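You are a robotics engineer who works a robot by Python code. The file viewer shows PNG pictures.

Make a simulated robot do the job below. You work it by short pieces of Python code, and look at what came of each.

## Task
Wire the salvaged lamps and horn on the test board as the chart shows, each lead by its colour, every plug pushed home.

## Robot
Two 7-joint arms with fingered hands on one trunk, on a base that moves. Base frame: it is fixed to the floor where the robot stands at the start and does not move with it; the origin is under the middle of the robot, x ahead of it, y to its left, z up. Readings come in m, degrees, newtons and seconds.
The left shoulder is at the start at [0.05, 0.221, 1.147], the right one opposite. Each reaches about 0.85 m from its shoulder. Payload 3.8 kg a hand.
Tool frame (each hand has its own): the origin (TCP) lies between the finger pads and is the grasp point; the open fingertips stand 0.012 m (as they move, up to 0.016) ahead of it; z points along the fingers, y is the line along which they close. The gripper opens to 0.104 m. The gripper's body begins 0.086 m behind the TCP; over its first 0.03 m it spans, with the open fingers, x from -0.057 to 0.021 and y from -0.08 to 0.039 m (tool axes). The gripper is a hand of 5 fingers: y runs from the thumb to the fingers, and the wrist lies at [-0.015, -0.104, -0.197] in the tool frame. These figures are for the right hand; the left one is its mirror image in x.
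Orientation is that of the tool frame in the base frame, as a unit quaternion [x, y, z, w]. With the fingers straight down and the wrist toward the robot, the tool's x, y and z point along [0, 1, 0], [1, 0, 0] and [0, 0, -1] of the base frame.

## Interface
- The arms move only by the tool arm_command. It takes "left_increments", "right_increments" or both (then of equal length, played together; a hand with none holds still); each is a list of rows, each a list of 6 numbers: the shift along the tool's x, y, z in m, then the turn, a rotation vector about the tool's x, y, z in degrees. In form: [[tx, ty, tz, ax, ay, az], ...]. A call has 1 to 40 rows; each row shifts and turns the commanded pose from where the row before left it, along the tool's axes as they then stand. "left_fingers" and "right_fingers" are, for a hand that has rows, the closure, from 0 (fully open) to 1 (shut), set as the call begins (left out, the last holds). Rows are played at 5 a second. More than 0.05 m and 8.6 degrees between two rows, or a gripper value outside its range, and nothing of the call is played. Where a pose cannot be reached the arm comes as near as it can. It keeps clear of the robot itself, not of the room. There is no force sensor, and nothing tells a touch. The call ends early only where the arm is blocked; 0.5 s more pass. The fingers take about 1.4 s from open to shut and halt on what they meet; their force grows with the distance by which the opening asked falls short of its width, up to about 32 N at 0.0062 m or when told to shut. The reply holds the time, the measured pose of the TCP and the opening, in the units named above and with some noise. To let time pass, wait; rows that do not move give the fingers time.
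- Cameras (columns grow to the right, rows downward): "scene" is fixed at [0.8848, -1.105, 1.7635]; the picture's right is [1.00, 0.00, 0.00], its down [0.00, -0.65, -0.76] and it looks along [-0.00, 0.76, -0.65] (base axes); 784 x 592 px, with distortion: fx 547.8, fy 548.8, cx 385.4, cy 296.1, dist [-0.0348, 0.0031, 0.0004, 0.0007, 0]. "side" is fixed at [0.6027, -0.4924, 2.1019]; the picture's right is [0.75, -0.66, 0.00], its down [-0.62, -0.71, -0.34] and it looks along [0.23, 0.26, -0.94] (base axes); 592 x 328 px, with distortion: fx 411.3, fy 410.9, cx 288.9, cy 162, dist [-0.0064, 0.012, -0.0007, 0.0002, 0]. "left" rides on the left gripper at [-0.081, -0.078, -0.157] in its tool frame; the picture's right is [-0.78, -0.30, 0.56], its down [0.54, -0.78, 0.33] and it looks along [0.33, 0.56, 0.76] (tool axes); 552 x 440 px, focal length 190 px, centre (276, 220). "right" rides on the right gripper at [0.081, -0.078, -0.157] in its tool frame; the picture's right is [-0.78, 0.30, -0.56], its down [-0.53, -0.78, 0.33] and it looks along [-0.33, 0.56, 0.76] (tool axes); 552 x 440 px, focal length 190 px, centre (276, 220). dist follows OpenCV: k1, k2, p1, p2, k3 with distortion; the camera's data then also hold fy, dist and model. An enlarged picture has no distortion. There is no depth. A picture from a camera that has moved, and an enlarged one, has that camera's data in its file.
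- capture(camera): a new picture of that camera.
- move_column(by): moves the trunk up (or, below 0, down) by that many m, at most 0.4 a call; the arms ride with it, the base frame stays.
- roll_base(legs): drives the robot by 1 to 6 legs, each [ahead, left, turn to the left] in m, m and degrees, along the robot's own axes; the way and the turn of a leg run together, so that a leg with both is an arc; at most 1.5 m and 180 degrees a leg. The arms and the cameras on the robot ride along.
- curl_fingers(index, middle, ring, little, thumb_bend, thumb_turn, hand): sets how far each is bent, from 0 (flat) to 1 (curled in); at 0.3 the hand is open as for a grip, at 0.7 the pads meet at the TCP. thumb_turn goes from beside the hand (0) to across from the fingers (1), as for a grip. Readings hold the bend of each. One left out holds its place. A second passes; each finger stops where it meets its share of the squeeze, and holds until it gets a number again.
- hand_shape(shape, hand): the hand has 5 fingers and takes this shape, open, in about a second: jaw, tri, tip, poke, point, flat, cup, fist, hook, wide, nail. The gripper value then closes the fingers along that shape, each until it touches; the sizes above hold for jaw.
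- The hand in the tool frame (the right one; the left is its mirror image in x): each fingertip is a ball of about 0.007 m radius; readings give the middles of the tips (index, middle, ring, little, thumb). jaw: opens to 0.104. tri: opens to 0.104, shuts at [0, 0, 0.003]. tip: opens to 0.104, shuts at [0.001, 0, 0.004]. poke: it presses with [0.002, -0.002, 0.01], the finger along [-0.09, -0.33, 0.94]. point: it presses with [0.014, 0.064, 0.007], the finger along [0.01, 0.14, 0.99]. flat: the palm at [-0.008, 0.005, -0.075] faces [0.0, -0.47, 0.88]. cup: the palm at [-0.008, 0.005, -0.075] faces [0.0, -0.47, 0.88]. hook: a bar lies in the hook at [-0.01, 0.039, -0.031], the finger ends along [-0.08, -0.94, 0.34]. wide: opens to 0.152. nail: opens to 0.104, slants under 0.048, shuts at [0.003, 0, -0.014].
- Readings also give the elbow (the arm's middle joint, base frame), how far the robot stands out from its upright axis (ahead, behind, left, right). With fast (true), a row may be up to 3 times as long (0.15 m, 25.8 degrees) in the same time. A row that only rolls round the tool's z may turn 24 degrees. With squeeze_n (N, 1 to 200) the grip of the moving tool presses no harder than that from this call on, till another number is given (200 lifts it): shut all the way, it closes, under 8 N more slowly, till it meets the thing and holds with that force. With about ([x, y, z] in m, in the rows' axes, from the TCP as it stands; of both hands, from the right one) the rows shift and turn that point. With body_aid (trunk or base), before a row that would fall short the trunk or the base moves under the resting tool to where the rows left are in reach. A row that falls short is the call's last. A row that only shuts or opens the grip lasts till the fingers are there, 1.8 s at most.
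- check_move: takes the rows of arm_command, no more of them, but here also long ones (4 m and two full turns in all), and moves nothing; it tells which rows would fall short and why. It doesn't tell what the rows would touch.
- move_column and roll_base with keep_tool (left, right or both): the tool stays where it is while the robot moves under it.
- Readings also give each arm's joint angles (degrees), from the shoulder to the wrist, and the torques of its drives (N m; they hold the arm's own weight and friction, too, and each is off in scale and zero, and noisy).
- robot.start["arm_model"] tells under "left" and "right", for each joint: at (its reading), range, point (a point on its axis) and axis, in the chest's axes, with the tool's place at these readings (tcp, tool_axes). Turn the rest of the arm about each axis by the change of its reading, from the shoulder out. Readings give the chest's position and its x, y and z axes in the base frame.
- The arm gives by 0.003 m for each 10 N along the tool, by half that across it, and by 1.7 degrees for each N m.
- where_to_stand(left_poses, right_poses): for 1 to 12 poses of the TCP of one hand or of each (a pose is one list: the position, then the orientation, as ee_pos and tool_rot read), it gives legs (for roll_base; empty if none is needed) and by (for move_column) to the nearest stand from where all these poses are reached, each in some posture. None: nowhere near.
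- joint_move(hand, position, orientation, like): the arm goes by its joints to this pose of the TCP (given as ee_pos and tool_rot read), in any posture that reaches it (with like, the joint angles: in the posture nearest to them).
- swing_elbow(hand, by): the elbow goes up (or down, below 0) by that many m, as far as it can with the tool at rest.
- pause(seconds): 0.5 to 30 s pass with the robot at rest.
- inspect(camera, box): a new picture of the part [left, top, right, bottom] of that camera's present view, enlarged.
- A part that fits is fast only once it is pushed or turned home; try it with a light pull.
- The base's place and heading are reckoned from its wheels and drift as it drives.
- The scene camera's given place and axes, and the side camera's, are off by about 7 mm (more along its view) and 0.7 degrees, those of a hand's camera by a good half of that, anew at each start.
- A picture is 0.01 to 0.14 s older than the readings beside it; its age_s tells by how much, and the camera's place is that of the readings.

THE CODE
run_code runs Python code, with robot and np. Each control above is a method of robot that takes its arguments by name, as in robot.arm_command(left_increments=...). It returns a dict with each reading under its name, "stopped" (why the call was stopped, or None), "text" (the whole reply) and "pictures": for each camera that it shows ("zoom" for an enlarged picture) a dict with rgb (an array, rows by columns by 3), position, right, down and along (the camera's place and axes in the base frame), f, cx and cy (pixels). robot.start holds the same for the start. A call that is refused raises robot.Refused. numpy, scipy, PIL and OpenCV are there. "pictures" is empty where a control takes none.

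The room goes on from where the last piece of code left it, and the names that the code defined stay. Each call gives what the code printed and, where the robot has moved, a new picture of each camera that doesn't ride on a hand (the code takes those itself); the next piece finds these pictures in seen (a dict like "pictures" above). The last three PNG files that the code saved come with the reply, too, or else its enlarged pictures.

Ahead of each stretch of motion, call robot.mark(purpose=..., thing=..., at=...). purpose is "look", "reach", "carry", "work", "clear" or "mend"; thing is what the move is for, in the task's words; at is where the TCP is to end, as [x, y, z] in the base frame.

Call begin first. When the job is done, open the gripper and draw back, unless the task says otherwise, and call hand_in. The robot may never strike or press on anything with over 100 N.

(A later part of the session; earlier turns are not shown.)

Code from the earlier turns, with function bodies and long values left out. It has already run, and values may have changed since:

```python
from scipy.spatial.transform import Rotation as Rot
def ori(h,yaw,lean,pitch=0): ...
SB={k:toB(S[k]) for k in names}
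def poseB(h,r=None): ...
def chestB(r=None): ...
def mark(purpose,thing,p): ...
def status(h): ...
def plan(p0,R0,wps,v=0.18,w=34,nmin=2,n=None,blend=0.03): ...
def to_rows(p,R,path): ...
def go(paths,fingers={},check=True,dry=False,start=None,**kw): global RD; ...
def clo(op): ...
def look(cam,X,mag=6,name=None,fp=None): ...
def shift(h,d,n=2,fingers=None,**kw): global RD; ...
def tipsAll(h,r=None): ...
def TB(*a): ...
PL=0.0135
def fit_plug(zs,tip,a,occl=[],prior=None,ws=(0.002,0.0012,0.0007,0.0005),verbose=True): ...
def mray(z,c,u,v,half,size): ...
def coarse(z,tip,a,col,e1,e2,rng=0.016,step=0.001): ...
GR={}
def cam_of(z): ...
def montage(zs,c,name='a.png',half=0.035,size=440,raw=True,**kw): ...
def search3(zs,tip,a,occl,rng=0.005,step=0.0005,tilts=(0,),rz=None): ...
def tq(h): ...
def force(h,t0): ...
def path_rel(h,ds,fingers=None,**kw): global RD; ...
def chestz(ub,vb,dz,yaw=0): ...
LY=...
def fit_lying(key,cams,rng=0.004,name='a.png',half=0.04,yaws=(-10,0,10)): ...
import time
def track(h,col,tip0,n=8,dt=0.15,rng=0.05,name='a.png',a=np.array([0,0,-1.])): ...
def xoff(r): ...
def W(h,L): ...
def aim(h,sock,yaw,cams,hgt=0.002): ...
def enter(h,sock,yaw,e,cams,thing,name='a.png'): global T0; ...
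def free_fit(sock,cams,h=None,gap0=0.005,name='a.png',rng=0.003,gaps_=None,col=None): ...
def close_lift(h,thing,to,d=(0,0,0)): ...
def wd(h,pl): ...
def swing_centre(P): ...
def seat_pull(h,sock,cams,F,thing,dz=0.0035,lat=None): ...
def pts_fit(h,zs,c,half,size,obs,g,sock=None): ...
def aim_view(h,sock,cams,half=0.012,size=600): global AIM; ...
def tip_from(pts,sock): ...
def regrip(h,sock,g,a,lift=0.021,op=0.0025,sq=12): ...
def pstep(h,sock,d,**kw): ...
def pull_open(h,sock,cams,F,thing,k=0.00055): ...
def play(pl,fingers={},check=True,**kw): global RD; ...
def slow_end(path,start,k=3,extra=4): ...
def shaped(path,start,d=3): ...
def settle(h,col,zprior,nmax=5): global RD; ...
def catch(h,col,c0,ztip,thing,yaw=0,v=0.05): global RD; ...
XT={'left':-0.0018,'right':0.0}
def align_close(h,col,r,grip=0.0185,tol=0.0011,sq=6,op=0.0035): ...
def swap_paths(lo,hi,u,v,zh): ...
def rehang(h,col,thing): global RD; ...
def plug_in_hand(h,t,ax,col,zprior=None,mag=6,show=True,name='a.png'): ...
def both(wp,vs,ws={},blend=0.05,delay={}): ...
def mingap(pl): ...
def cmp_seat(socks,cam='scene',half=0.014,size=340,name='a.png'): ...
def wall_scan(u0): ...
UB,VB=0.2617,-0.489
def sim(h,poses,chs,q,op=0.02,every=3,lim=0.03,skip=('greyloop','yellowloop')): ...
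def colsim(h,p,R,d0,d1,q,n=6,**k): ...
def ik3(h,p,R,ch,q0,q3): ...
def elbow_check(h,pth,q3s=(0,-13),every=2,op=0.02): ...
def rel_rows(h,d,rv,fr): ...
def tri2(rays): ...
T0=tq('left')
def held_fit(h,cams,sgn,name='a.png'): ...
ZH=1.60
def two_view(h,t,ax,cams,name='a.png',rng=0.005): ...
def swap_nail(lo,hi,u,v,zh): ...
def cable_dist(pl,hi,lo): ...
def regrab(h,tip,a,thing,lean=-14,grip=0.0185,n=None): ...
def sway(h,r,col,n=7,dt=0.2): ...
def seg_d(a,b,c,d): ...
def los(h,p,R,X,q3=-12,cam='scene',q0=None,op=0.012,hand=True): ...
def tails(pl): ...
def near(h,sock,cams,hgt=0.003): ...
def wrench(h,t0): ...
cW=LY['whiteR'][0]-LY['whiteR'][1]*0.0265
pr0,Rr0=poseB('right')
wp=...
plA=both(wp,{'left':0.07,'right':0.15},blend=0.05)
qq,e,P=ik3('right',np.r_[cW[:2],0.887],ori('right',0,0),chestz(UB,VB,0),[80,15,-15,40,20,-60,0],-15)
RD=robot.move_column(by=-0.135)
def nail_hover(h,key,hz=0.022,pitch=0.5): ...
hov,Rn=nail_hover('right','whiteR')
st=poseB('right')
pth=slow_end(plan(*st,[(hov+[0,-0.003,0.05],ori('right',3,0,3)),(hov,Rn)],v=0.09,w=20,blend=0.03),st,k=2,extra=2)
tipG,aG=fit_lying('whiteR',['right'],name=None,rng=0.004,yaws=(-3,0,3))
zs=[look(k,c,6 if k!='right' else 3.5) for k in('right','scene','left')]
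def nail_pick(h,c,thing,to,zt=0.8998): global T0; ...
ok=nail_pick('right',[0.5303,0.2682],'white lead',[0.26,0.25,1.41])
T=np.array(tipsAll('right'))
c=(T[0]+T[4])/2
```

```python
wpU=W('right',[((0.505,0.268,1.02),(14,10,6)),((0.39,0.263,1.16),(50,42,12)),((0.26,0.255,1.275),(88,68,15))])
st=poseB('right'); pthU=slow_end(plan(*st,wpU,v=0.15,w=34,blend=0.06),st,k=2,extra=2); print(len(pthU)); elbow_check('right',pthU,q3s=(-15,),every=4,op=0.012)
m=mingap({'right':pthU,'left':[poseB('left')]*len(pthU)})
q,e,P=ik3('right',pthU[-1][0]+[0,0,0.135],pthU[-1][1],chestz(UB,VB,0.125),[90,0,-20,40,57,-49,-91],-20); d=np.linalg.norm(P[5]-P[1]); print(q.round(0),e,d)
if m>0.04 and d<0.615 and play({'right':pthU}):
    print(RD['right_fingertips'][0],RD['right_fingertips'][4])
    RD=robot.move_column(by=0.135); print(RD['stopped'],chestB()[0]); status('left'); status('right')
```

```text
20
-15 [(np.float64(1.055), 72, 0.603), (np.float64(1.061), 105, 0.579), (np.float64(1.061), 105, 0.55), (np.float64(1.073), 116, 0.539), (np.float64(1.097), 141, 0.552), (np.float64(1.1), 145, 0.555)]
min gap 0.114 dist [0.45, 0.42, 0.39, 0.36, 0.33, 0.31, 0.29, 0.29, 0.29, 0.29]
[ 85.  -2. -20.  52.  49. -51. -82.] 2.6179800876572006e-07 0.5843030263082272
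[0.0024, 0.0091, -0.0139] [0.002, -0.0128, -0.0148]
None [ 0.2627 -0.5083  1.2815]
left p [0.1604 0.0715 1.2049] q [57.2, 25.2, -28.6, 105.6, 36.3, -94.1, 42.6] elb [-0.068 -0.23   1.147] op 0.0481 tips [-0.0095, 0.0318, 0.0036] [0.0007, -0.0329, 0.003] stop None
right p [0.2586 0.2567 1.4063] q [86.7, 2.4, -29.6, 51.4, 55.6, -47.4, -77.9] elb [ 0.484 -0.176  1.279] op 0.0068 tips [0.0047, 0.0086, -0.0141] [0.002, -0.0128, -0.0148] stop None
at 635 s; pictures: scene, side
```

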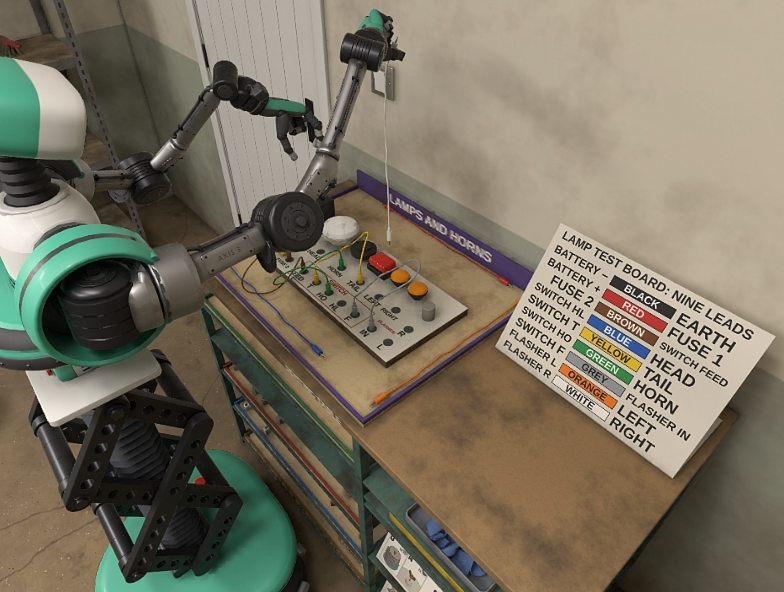

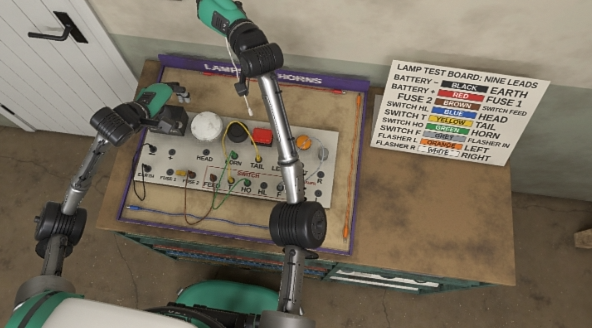

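```python
stR=poseB('right'); pR=shaped(plan(*stR,W('right',[((0.285,0.225,1.53),(87,68,15)),((0.325,0.155,1.595),(85,68,15)),((0.35,0.10,ZH),(85,68,15))]),v=0.10,w=30,blend=0.06),stR)
pL=plan(*poseB('left'),W('left',[((0.205,0.07,1.167),(0,-14,0))]),v=0.03,w=10,blend=0.05); pL=[poseB('left')]*5+pL
n=max(len(pL),len(pR)); pl={'left':pL+[pL[-1]]*(n-len(pL)),'right':pR+[pR[-1]]*(n-len(pR))}; print(n); m=mingap(pl); print(wd('right',pR[::3])[1])
if m>0.05:
    mark('carry','white lead',pR[-1][0]); print(play(pl)); status('left'); status('right')
    ph=poseB('right')[0]
    ts,P=track('left','white',ph+[-0.019,-0.033,-0.467],rng=0.05); c0,S_,dd=swing_centre(P)
```

```text
20
min gap 0.115 dist [0.29, 0.3, 0.32, 0.35, 0.38, 0.41, 0.43, 0.45, 0.46, 0.46]
[0.585, 0.586, 0.592, 0.592, 0.578, 0.554, 0.539]
True
left p [0.2058 0.0692 1.1677] q [58.8, 18.6, -33.4, 98.3, 35.4, -97.1, 45.8] elb [-0.037 -0.222  1.148] op 0.0481 tips [-0.0095, 0.0318, 0.0036] [0.0007, -0.0329, 0.003] stop None
right p [0.349  0.1009 1.601 ] q [103.4, 15.1, -26.0, 70.6, 58.1, -75.0, -58.7] elb [ 0.549 -0.196  1.364] op 0.0074 tips [0.0047, 0.0086, -0.0141] [0.003, -0.013, -0.0147] stop None
taken ['position', 'right', 'down', 'along', 'f', 'cx', 'cy', 'age_s', 'cam', 'Rt', 'tcp']
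[[ 0.      0.3212  0.0816  1.134   0.7634]
 [ 1.7206  0.3533  0.0691  1.134   0.6574]
 [ 3.2263  0.3712  0.0573  1.134   0.695 ]
 [ 4.7959  0.3701  0.063   1.134   0.6108]
 [ 6.2799  0.3483  0.0755  1.134   0.5889]
 [ 7.8722  0.318   0.0844  1.134   0.7023]
 [ 9.4417  0.3094  0.088   1.134   0.7439]
 [11.3625  0.3255  0.0794  1.134   0.7066]]
centre [0.3421 0.0739] amp [0.036 0.002] dir -24 rms 0.0018
at 641 s; pictures: scene, side, a.png
```

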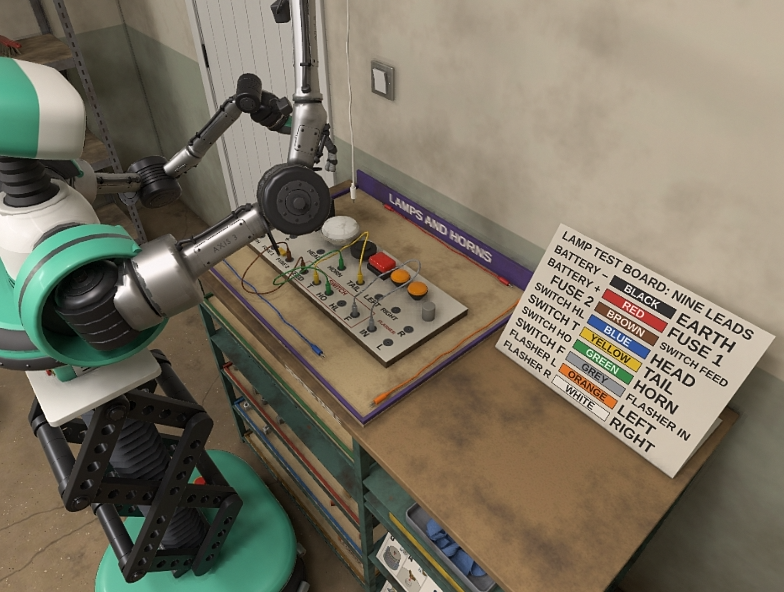

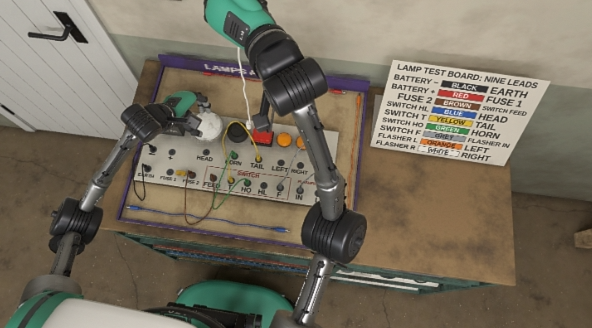

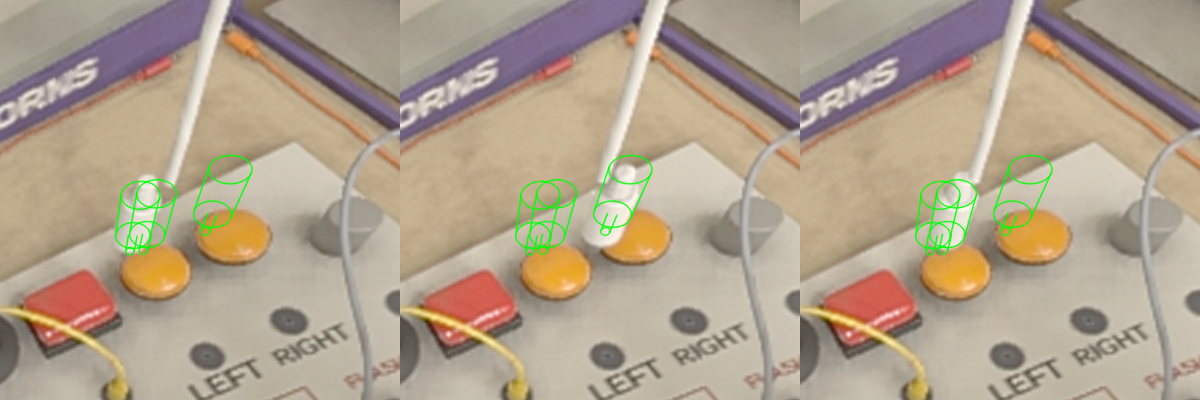

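```python
def track2(col,c0,ztip,cams=('scene',),h=None,n=7,dt=0.12,rng=0.045,name='a.png'):
    c=np.r_[c0,ztip+0.026]; Z_=[]
    for i in range(n): Z_.append([look(k,c,5 if k!=h else 2.2) for k in cams]); time.sleep(dt)
    out=[]
    for zs in Z_:
        rays=[]
        for z in zs:
            cb=cam_of(z); e1=cb['right']; e2=cb['down']; t,sc=coarse(z,np.r_[c0,ztip],np.array([0,0,-1.]),col,e1,e2,rng=rng,step=0.003); t,sc=coarse(z,t,np.array([0,0,-1.]),col,e1,e2,rng=0.003,step=0.001)
            rays.append((cb['position'],t+[0,0,0.0265]-cb['position']))
        X,e=tri2(rays); t,a=fit_plug(zs,X-[0,0,0.0265],np.array([0,0,-1.]),ws=(0.003,0.0015,0.0007),verbose=False); out.append(np.r_[t-a*0.0265,a,t[2],max(e)])
    out=np.array(out); print(out.round(4))
    if name: montage(Z_[0]+Z_[-1],c,name=name,half=0.065,size=350,raw=False,plugs=[(o[:3]+o[3:6]*0.0265,o[3:6]) for o in(out[0],out[-1])])
    return out
out=track2('white',np.array([0.338,0.071]),1.134,cams=('scene','side')); c0,S_,dd=swing_centre(out)
```

```text
[[ 0.3526  0.0643  1.1591  0.066  -0.0245 -0.9975  1.1326  0.7   ]
 [ 0.3279  0.0758  1.1544 -0.0139  0.011  -0.9998  1.1279  0.4   ]
 [ 0.3143  0.0802  1.1604 -0.0536  0.0298 -0.9981  1.134   0.3   ]
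 [ 0.3187  0.0782  1.1653 -0.0583  0.0433 -0.9974  1.1389  0.5   ]
 [ 0.3362  0.0723  1.1683 -0.0151  0.0244 -0.9996  1.1418  0.5   ]
 [ 0.3539  0.0651  1.1638  0.0607 -0.0119 -0.9981  1.1373  2.    ]
 [ 0.3599  0.0613  1.1625  0.071  -0.0177 -0.9973  1.1361  0.    ]]
centre [0.3372 0.0713] amp [0.026 0.   ] dir -22 rms 0.0016
at 645 s; pictures: a.png
```

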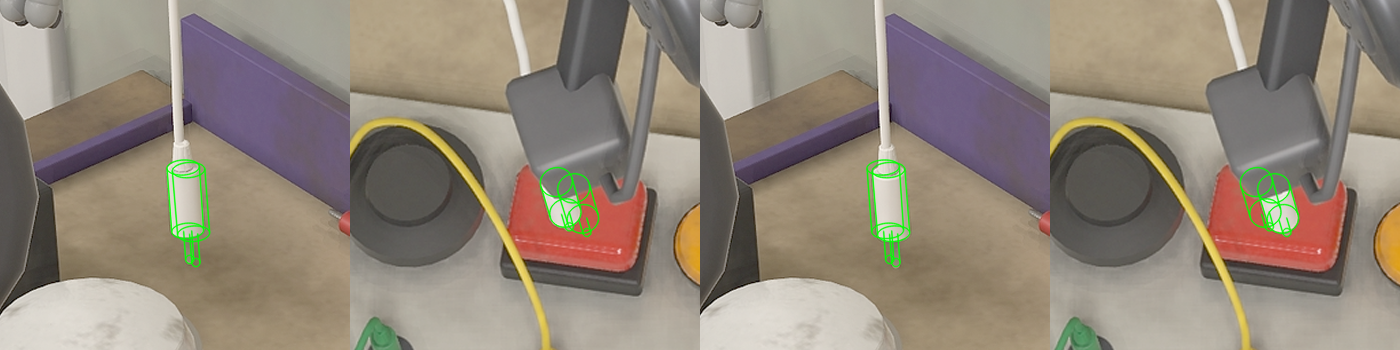

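```python
XT['left']=-0.0012
def catch2(h,tip,thing,a=np.array([0,0,-1.]),lean=-14.5,grip=0.0175,v=0.05):
    global RD
    s=1 if h=='right' else -1; Rc_=ori(h,0,lean); pc=tip-a*(PL+grip)-Rc_@np.array([XT[h],0.0005,0.0035])
    mark('reach',thing,pc); mid=pc-Rc_[:,0]*[1,1,0]*s*0.045
    if not go({h:[(mid,Rc_),(pc,Rc_)]},v=v,w=20,blend=0.02): return False
    RD=robot.pause(seconds=0.8); shift(h,[0,0,0],n=1,fingers=clo(0.026)); RD=robot.pause(seconds=2.5); status(h); return True
tipH=np.r_[c0,1.135]
if catch2('left',tipH,'white lead hanging plug'):
    p,R=poseB('left')
    for i in range(3):
        r=two_view('left',R.T@(tipH-p),R.T@np.array([0,0,-1.]),['left','scene'],rng=0.007); time.sleep(0.35)
```

```text
left p [0.3346 0.0702 1.168 ] q [71.7, 7.4, -51.5, 85.0, 36.3, -91.2, 60.2] elb [ 0.027 -0.187  1.198] op 0.0276 tips [-0.0091, 0.0201, 0.0041] [0.0001, -0.0206, 0.0038] stop None
fit n [40, 42] inl 1.00
left tip [ 3.1  3.1 33.4] axis [0.239 0.015 0.971] tilt 13.9 at tips xy [-4.3  2.6] grip from front 17.3 | board tip [0.3398 0.0734 1.1348] axis [ 0.007  0.015 -1.   ]
fit n [40, 45] inl 0.99
left tip [ 3.   3.1 33.4] axis [0.239 0.013 0.971] tilt 13.8 at tips xy [-4.3  2.7] grip from front 17.3 | board tip [0.3399 0.0733 1.1349] axis [ 0.008  0.013 -1.   ]
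fit n [40, 46] inl 1.00
left tip [ 3.   3.1 33.4] axis [0.239 0.014 0.971] tilt 13.8 at tips xy [-4.3  2.6] grip from front 17.3 | board tip [0.3399 0.0733 1.1348] axis [ 0.007  0.014 -1.   ]
at 653 s; pictures: scene, side, a.png
```

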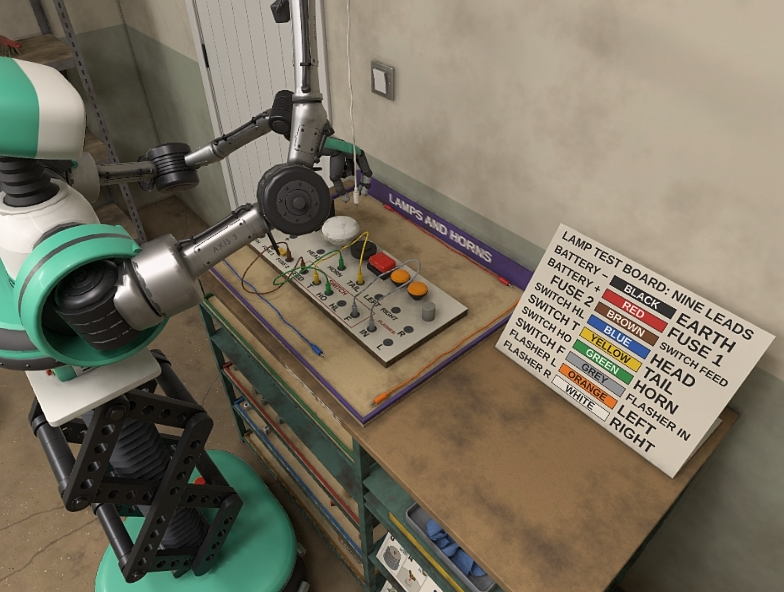

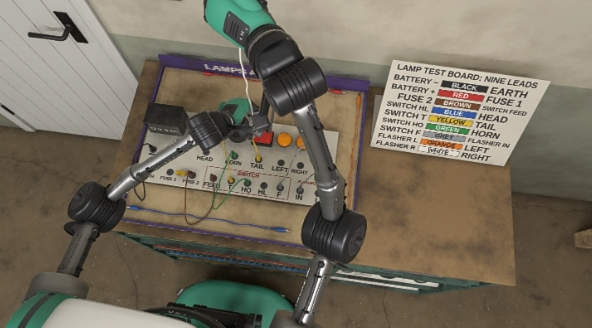

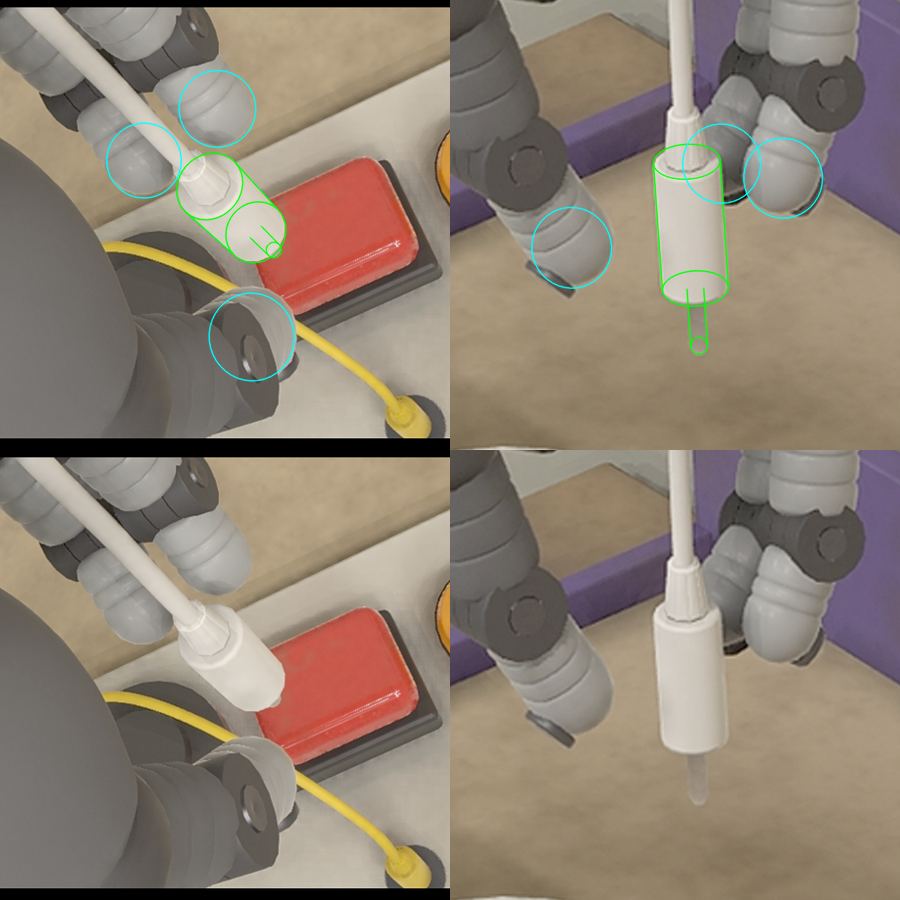

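```python
def close_on(h,r,op=0.0035,sq=6,cams=None):
    shift(h,[0,0,0],n=1,fingers=clo(op),squeeze_n=sq)
    if RD[h+'_fingertips'][0][1]-RD[h+'_fingertips'][4][1]>0.025: shift(h,[0,0,0],n=1)
    F=np.array(RD[h+'_fingertips']); print('tips',F[[0,1,4]].tolist()); s=1 if h=='right' else -1
    t=np.array([r[2][0]*0.9,F[4,1]+0.0105,r[2][2]+0.001]); ax=np.array([r[3][0]*0.85,-0.05,1]); ax/=np.linalg.norm(ax)
    rr=two_view(h,t,ax,cams or [h,'scene'],rng=0.004); GR[h]=(rr[2],rr[3]); return rr
def nudge(h,r,dy=0.5,grip=None):
    s=1 if h=='right' else -1; p,R=poseB(h); ex=xoff(r)-XT[h]; t,ax=r[2],r[3]; y=(t-ax*(t[2]-0.0035)/ax[2])[1]; gz=(t[2]-0.0035)/ax[2]-PL
    d=R@np.array([ex,(y-0.0005)*dy,0]); d[2]=0 if grip is None else np.clip(grip-gz,-0.003,0.003)
    ang=np.degrees(max(ex*s,0)/0.095)   # keep the palm where it is when moving toward the index side
    globals()['RD']=robot.arm_command(**{h+'_increments':rel_rows(h,d,[0,s*ang,0],[0.5,0.5])}); p2,R2=poseB(h)
    print('nudge',(d*1e3).round(1),'lean now',np.degrees(np.arcsin(R2[0,2])).round(1)); return R2.T@(r[0]-p2),R2.T@r[1]
print(np.round(Rot.from_matrix(ori('left',0,-14).T@ori('left',0,-16)).as_rotvec(degrees=True),2))
t_,ax_=nudge('left',r); r=two_view('left',t_,ax_,['left','scene'],rng=0.003,name='b.png')
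if abs(xoff(r)-XT['left'])<0.0014: r=close_on('left',r)
```

```text
[ 0. -2.  0.]
nudge [3.  1.1 0. ] lean now 16.2
fit n [37, 39] inl 0.98
left tip [ 7.3  2.7 34.1] axis [0.277 0.035 0.96 ] tilt 16.2 at tips xy [-1.6  1.6] grip from front 18.4 | board tip [0.3397 0.074  1.1352] axis [ 0.002  0.032 -0.999]
tips [[-0.0083, 0.0097, 0.0041], [0.0081, 0.007, 0.0034], [0.0001, -0.0106, 0.0027]]
fit n [17, 29] inl 0.98
left tip [ 4.4 -0.6 34.5] axis [ 0.19  -0.044  0.981] tilt 11.2 at tips xy [-1.6  0.8] grip from front 18.2 | board tip [0.3426 0.0708 1.1352] axis [ 0.092 -0.051 -0.995]
at 656 s; pictures: scene, side, b.png, a.png
```

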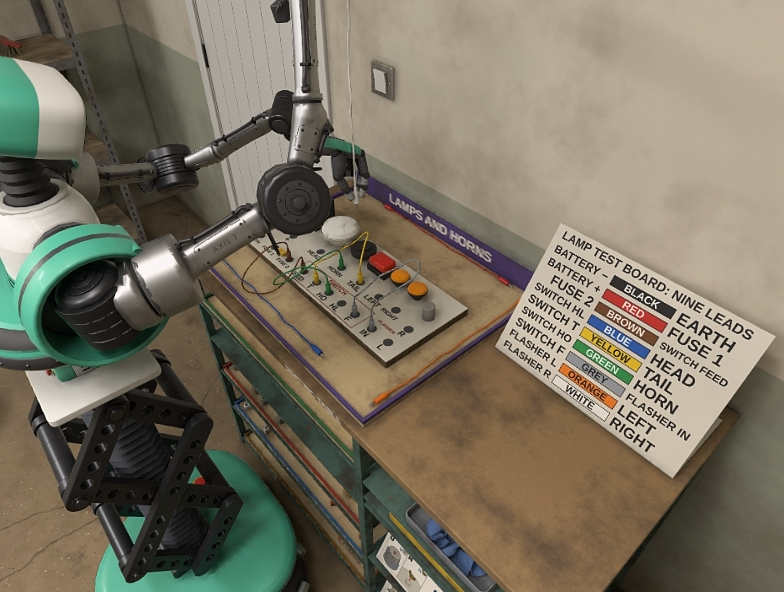

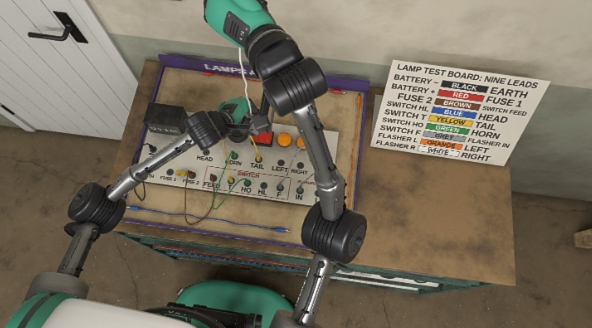

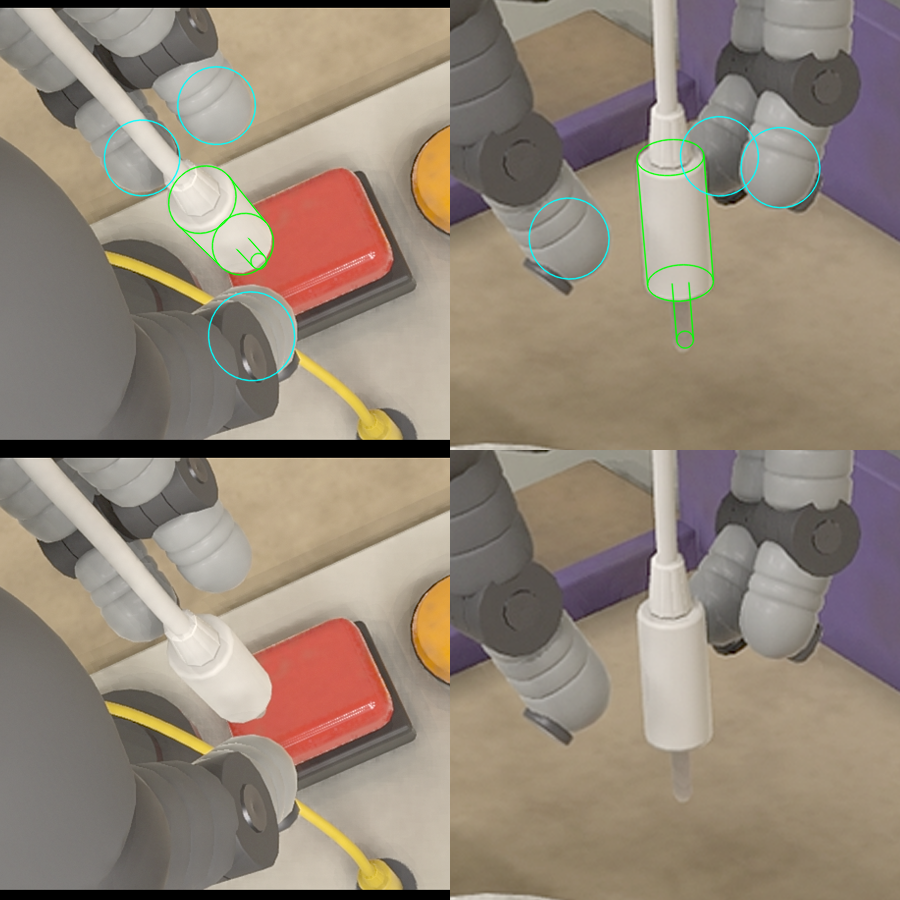

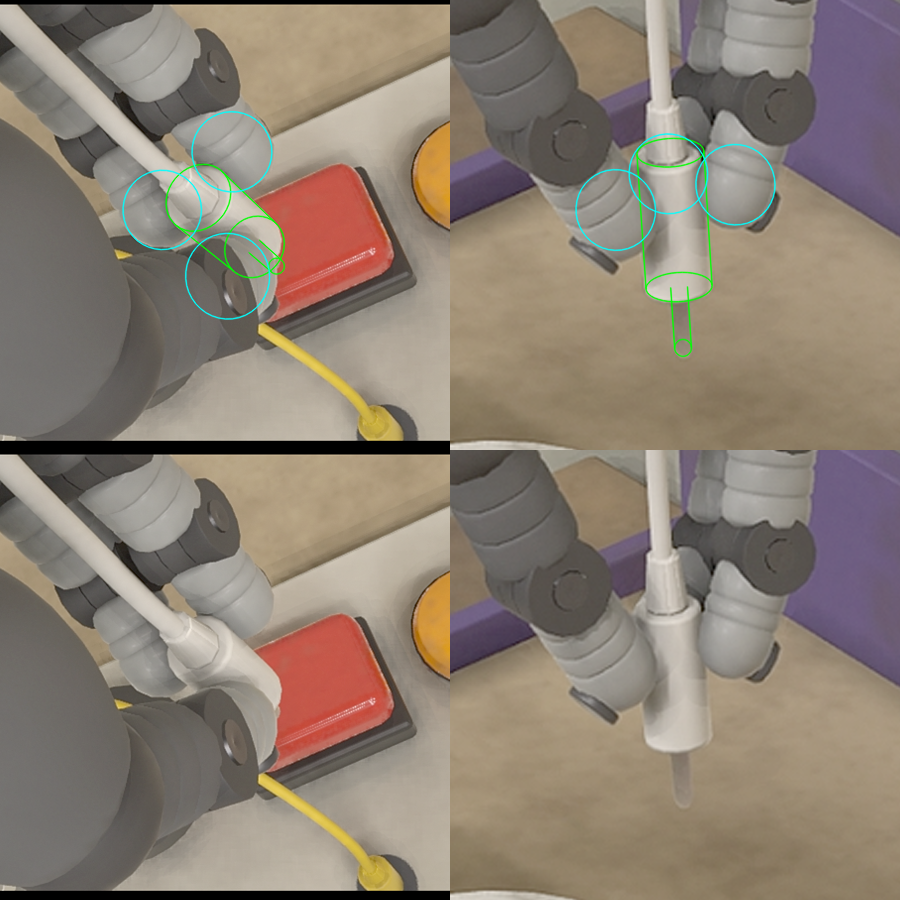

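```python
XT['left']=-0.0006
def swap_nail(lo,hi,u,v,zh):
    wp=swap_paths(lo,hi,u,v,zh); s=1 if hi=='left' else -1
    p,R=wp[hi][-1]; wp[hi][-1]=(p+[s*0.008,0.002,-0.012],R); return wp
wp=swap_nail('left','right',0.37,0.06,1.55); pl=go(wp,v=.16,w=34,blend=.06,dry=True); m=mingap(pl); cable_dist(pl,'right','left')
dl=wd('left',pl['left'][::3])[1]; dr=wd('right',pl['right'][::3])[1]; print(dl,dr)
if m>0.06 and max(dl+dr)<0.61:
    mark('carry','white lead: turn it end for end',wp['left'][-1][0])
    if go(wp,v=.16,w=34,blend=.06):
        status('left'); status('right'); print(RD['left_fingertips'])
        mark('clear','white lead plug: let it hang',poseB('right')[0]); RD=robot.hand_shape(shape='tri',hand='right'); RD=robot.pause(seconds=1.0)
        ph=poseB('left')[0]; ch=ph+[-0.003,-0.05,-0.41]
        zB=[look(k,ch,6 if k!='right' else 3) for k in('scene','side','right')]; montage(zB,ch,half=0.07,size=460,raw=False)
```

```text
CHECK 26 every row is in reach
left 
min gap 0.126 dist [0.43, 0.39, 0.37, 0.35, 0.33, 0.32, 0.33, 0.32, 0.32, 0.33, 0.34, 0.36, 0.39]
tail to tail [0.393, 0.38, 0.361, 0.344, 0.334, 0.326, 0.317, 0.305, 0.294, 0.288, 0.289, 0.295, 0.3, 0.299, 0.291, 0.286, 0.287, 0.294, 0.303, 0.307, 0.307, 0.314, 0.33, 0.35, 0.364, 0.369]
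[0.498, 0.497, 0.497, 0.493, 0.49, 0.49, 0.498, 0.523, 0.55] [0.538, 0.521, 0.515, 0.524, 0.542, 0.525, 0.493, 0.455, 0.435]
left p [0.381  0.112  1.5489] q [108.4, 3.4, -54.4, 67.3, 48.5, -54.6, -34.3] elb [ 0.048 -0.192  1.383] op 0.0021 tips [-0.0097, 0.0076, 0.0058] [0.0004, -0.0134, 0.0028] stop None
right p [0.3663 0.0618 1.1549] q [31.2, 14.4, -0.7, 102.8, 57.0, -77.8, 37.4] elb [ 0.557 -0.308  1.049] op 0.0064 tips [0.0047, 0.0086, -0.0141] [0.0035, -0.0128, -0.0154] stop None
[[-0.0097, 0.0076, 0.0058], [0.0078, 0.0067, 0.004], [0.0254, -0.0067, -0.057], [0.0373, -0.0078, -0.0629], [0.0004, -0.0134, 0.0028]]
at 663 s; pictures: scene, side, a.png
```

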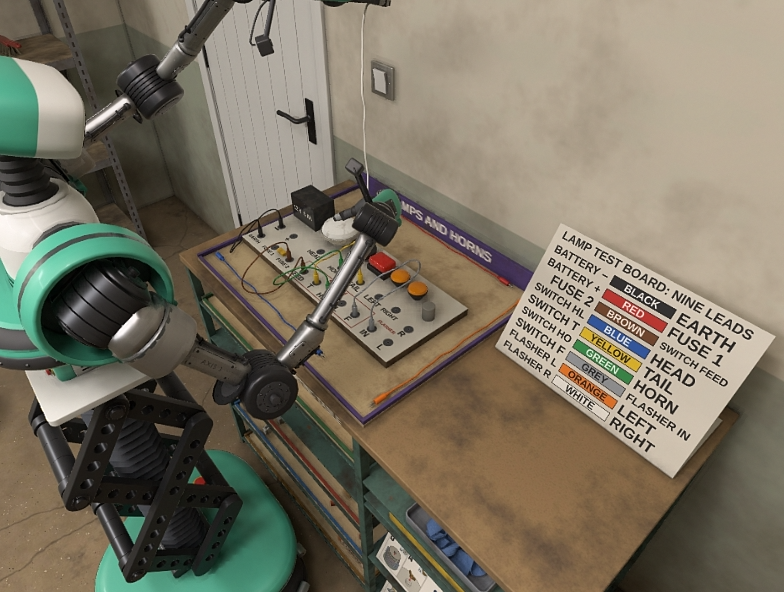

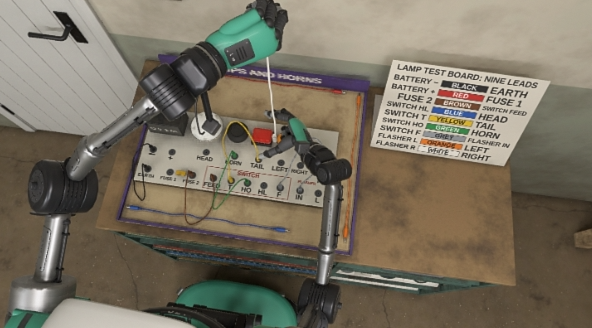

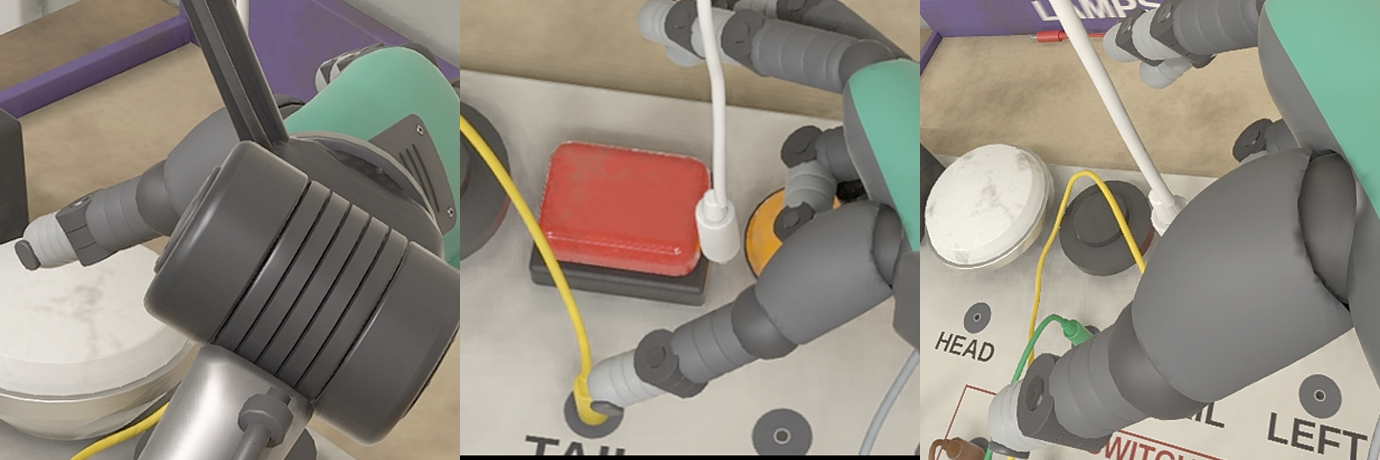

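```python
X,e=tri2([mray(zB[1],ch,256,198,0.07,460),mray(zB[2],ch,239,193,0.07,460)]); print(X.round(4),e, 'tip z',X[2]-0.0495,'below holder',X[2]-0.0495-ph[2])
zt=X[2]-0.0495; out=[]
for i in range(5):
    z=look('side',ch,6); time.sleep(0.2)
    t,a,sc=search3([z],np.r_[X[:2],zt],np.array([0,0,-1.]),[],0.009,step=0.001,tilts=(-4,0,4),rz=0.0001)
    t,a=fit_plug([z],t,a,prior=lambda t,a:np.r_[(t[2]-zt)/0.0003,a[:2]/0.05],ws=(0.001,0.0007),verbose=False); out.append(np.r_[t-a*0.032,a])
out=np.array(out); print(out.round(4)); montage([z],ch,half=0.04,size=400,plugs=[(t,a)])
```

```text
[0.386  0.0655 1.157 ] [np.float64(0.2), np.float64(0.2)] tip z 1.1074694931896967 below holder -0.44118995544963013
[[ 0.389   0.0631  1.1395  0.0465 -0.0207 -0.9987]
 [ 0.3836  0.0643  1.1395  0.0349 -0.0125 -0.9993]
 [ 0.3866  0.0642  1.1395  0.0377 -0.0177 -0.9991]
 [ 0.392   0.0639  1.1394  0.0605 -0.0098 -0.9981]
 [ 0.3877  0.0645  1.1395  0.0398 -0.0272 -0.9988]]
at 668 s; pictures: a.png
```

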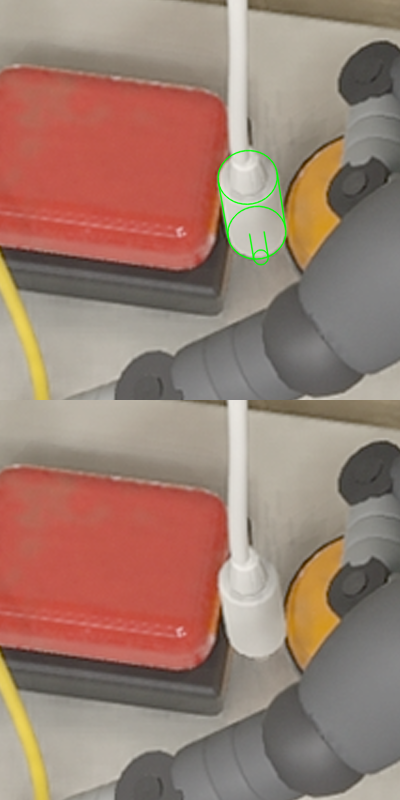

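```python
t1=np.array([0.3878,0.064,1.109]); a1=np.array([0,0,-1.])
wpg=regrab('right',t1,a1,'white lead hanging plug',lean=-16,grip=0.018); print(wpg[-1][0].round(4))
print(go({'right':wpg},fingers={'right':clo(0.026)},v=0.03,w=25,squeeze_n=6)); status('right'); RD=robot.pause(seconds=2.0)
p,R=poseB('right')
for i in range(3):
    r=two_view('right',R.T@(t1-p),R.T@a1,['right','scene','side'],rng=0.006); time.sleep(0.35)
```

```text
[0.3892 0.0635 1.1437]
True
right p [0.3893 0.0622 1.1429] q [47.9, 23.2, -22.0, 103.7, 36.4, -95.5, 37.6] elb [ 0.59  -0.256  1.114] op 0.0257 tips [0.0077, 0.0202, 0.0043] [0.0011, -0.0209, 0.003] stop None
fit n [31, 49, 15] inl 0.86
right tip [-8.3  2.9 35. ] axis [-0.325 -0.005  0.946] tilt 18.9 at tips xy [2.6 3. ] grip from front 19.8 | board tip [0.3874 0.0651 1.1069] axis [ 0.048 -0.004 -0.999]
fit n [27, 50, 12] inl 0.97
right tip [-8.   3.3 35.8] axis [-0.321 -0.001  0.947] tilt 18.7 at tips xy [2.9 3.3] grip from front 20.6 | board tip [0.387  0.0655 1.1063] axis [ 0.043  0.    -0.999]
fit n [27, 48, 14] inl 0.96
right tip [-8.   3.3 35.8] axis [-0.32  -0.002  0.947] tilt 18.7 at tips xy [2.9 3.4] grip from front 20.6 | board tip [0.387  0.0655 1.1062] axis [ 0.043 -0.001 -0.999]
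at 676 s; pictures: scene, side, a.png
```

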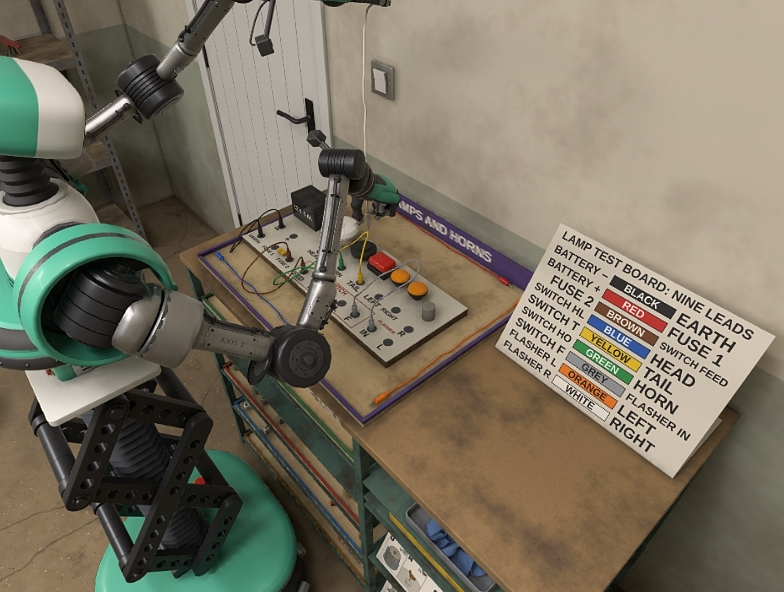

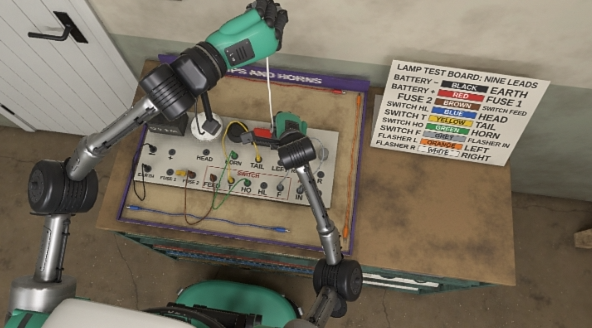

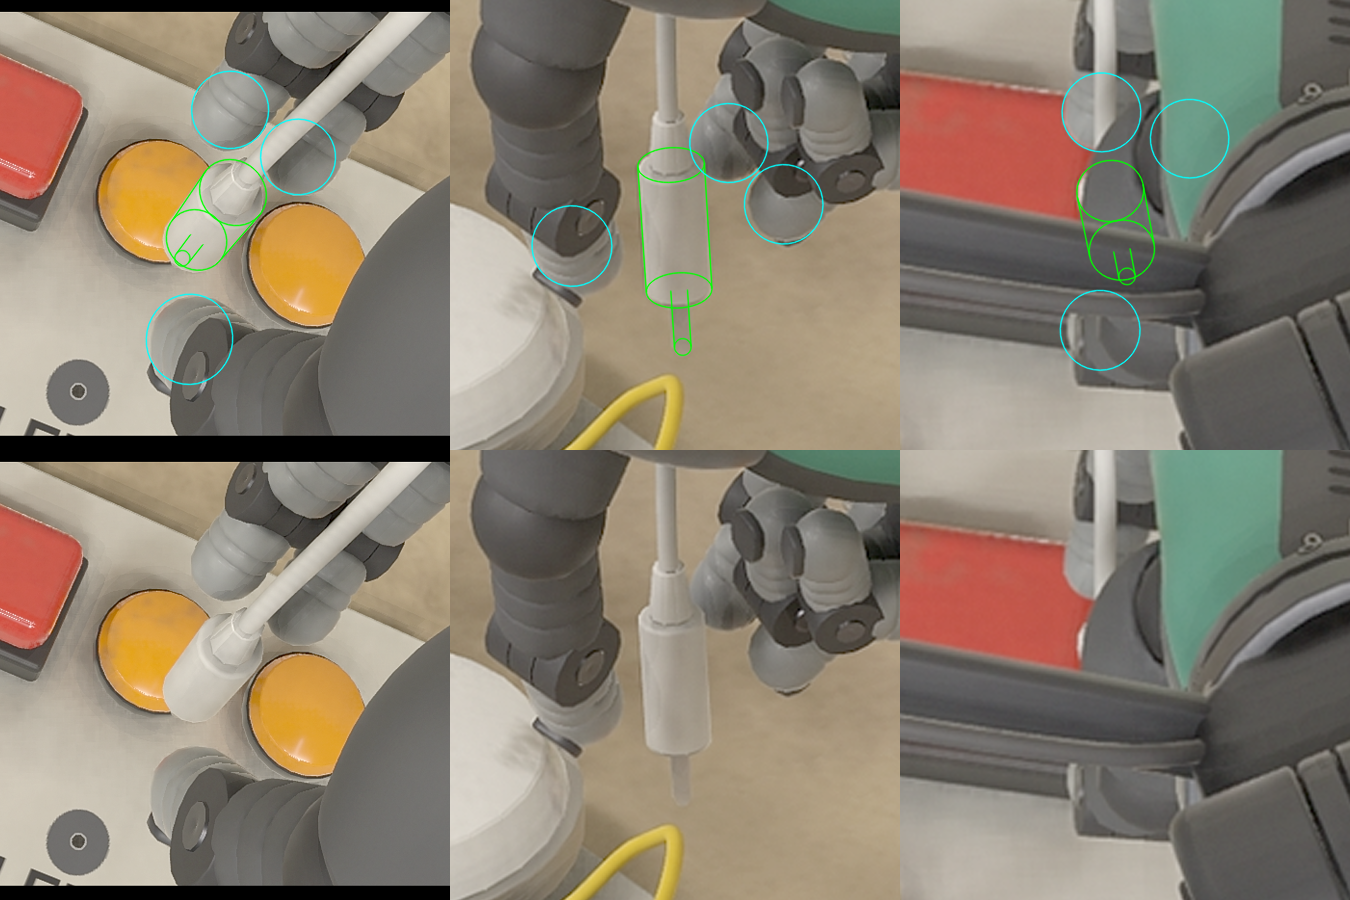

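```python
t_,ax_=nudge('right',r,grip=0.0185); r=two_view('right',t_,ax_,['right','scene'],rng=0.003,name='b.png')
if abs(xoff(r)-XT['right'])<0.0015: r=close_on('right',r)
```

```text
nudge [-2.3  1.4 -2.1] lean now -17.6
fit n [36, 42] inl 0.98
right tip [-10.    0.2  34.1] axis [-0.326  0.003  0.945] tilt 19.0 at tips xy [0.6 0.1] grip from front 18.9 | board tip [0.3863 0.0656 1.1067] axis [ 0.025  0.003 -1.   ]
tips [[0.008, 0.0091, 0.0042], [-0.0087, 0.0084, 0.0031], [-0.0002, -0.0114, 0.003]]
fit n [18, 25] inl 0.92
right tip [-7.6 -0.8 34.9] axis [-0.246 -0.033  0.969] tilt 14.3 at tips xy [0.4 0.3] grip from front 19.0 | board tip [0.384  0.0646 1.1066] axis [-0.059 -0.032 -0.998]
at 678 s; pictures: scene, side, b.png, a.png
```

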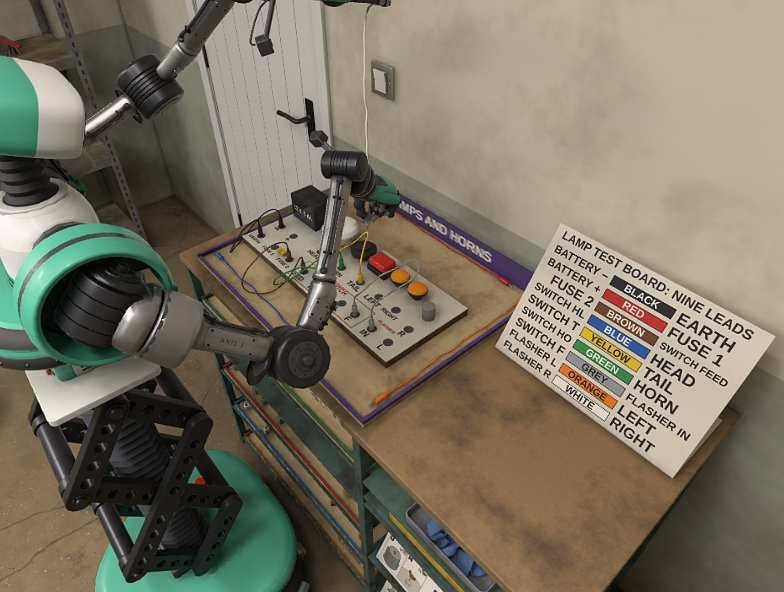

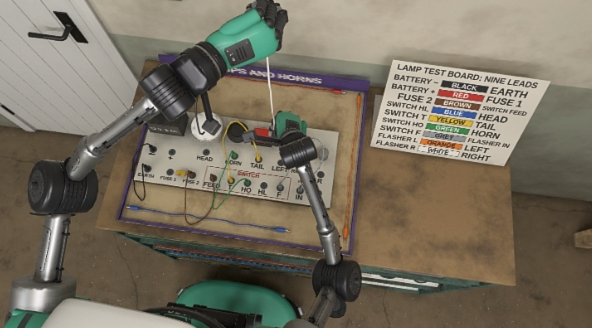

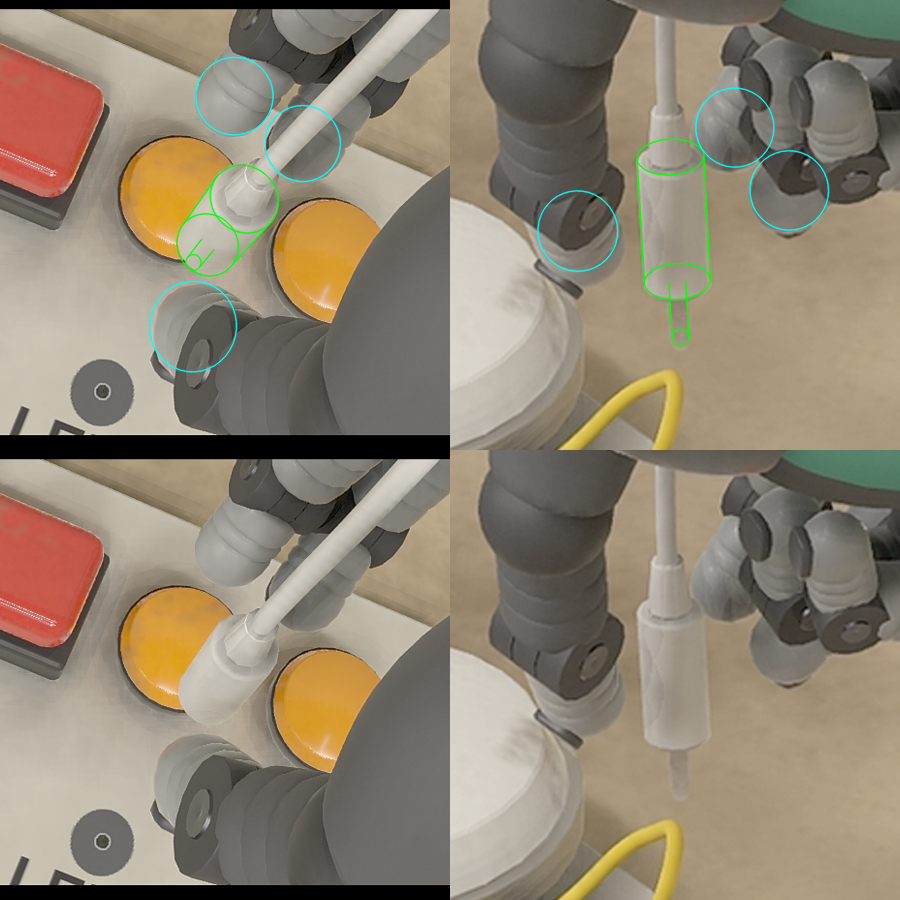

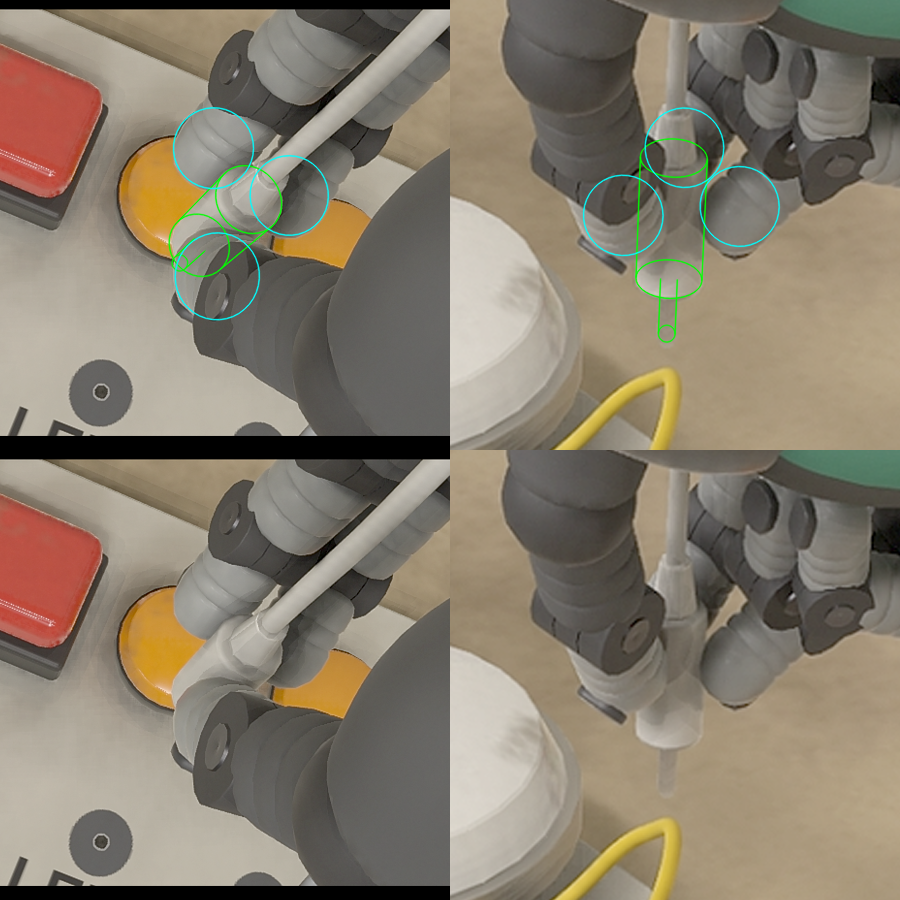

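```python
cg=np.array([0.47,0.06,0.99]); zg=[look(k,cg,5 if k!='right' else 1.5) for k in('scene','side','left')]
montage(zg[:2],cg,half=0.10,size=700,raw=False,socks=[SB[k] for k in('R','RIGHT','LEFT','L')])
```

```text
at 682 s; pictures: a.png
```

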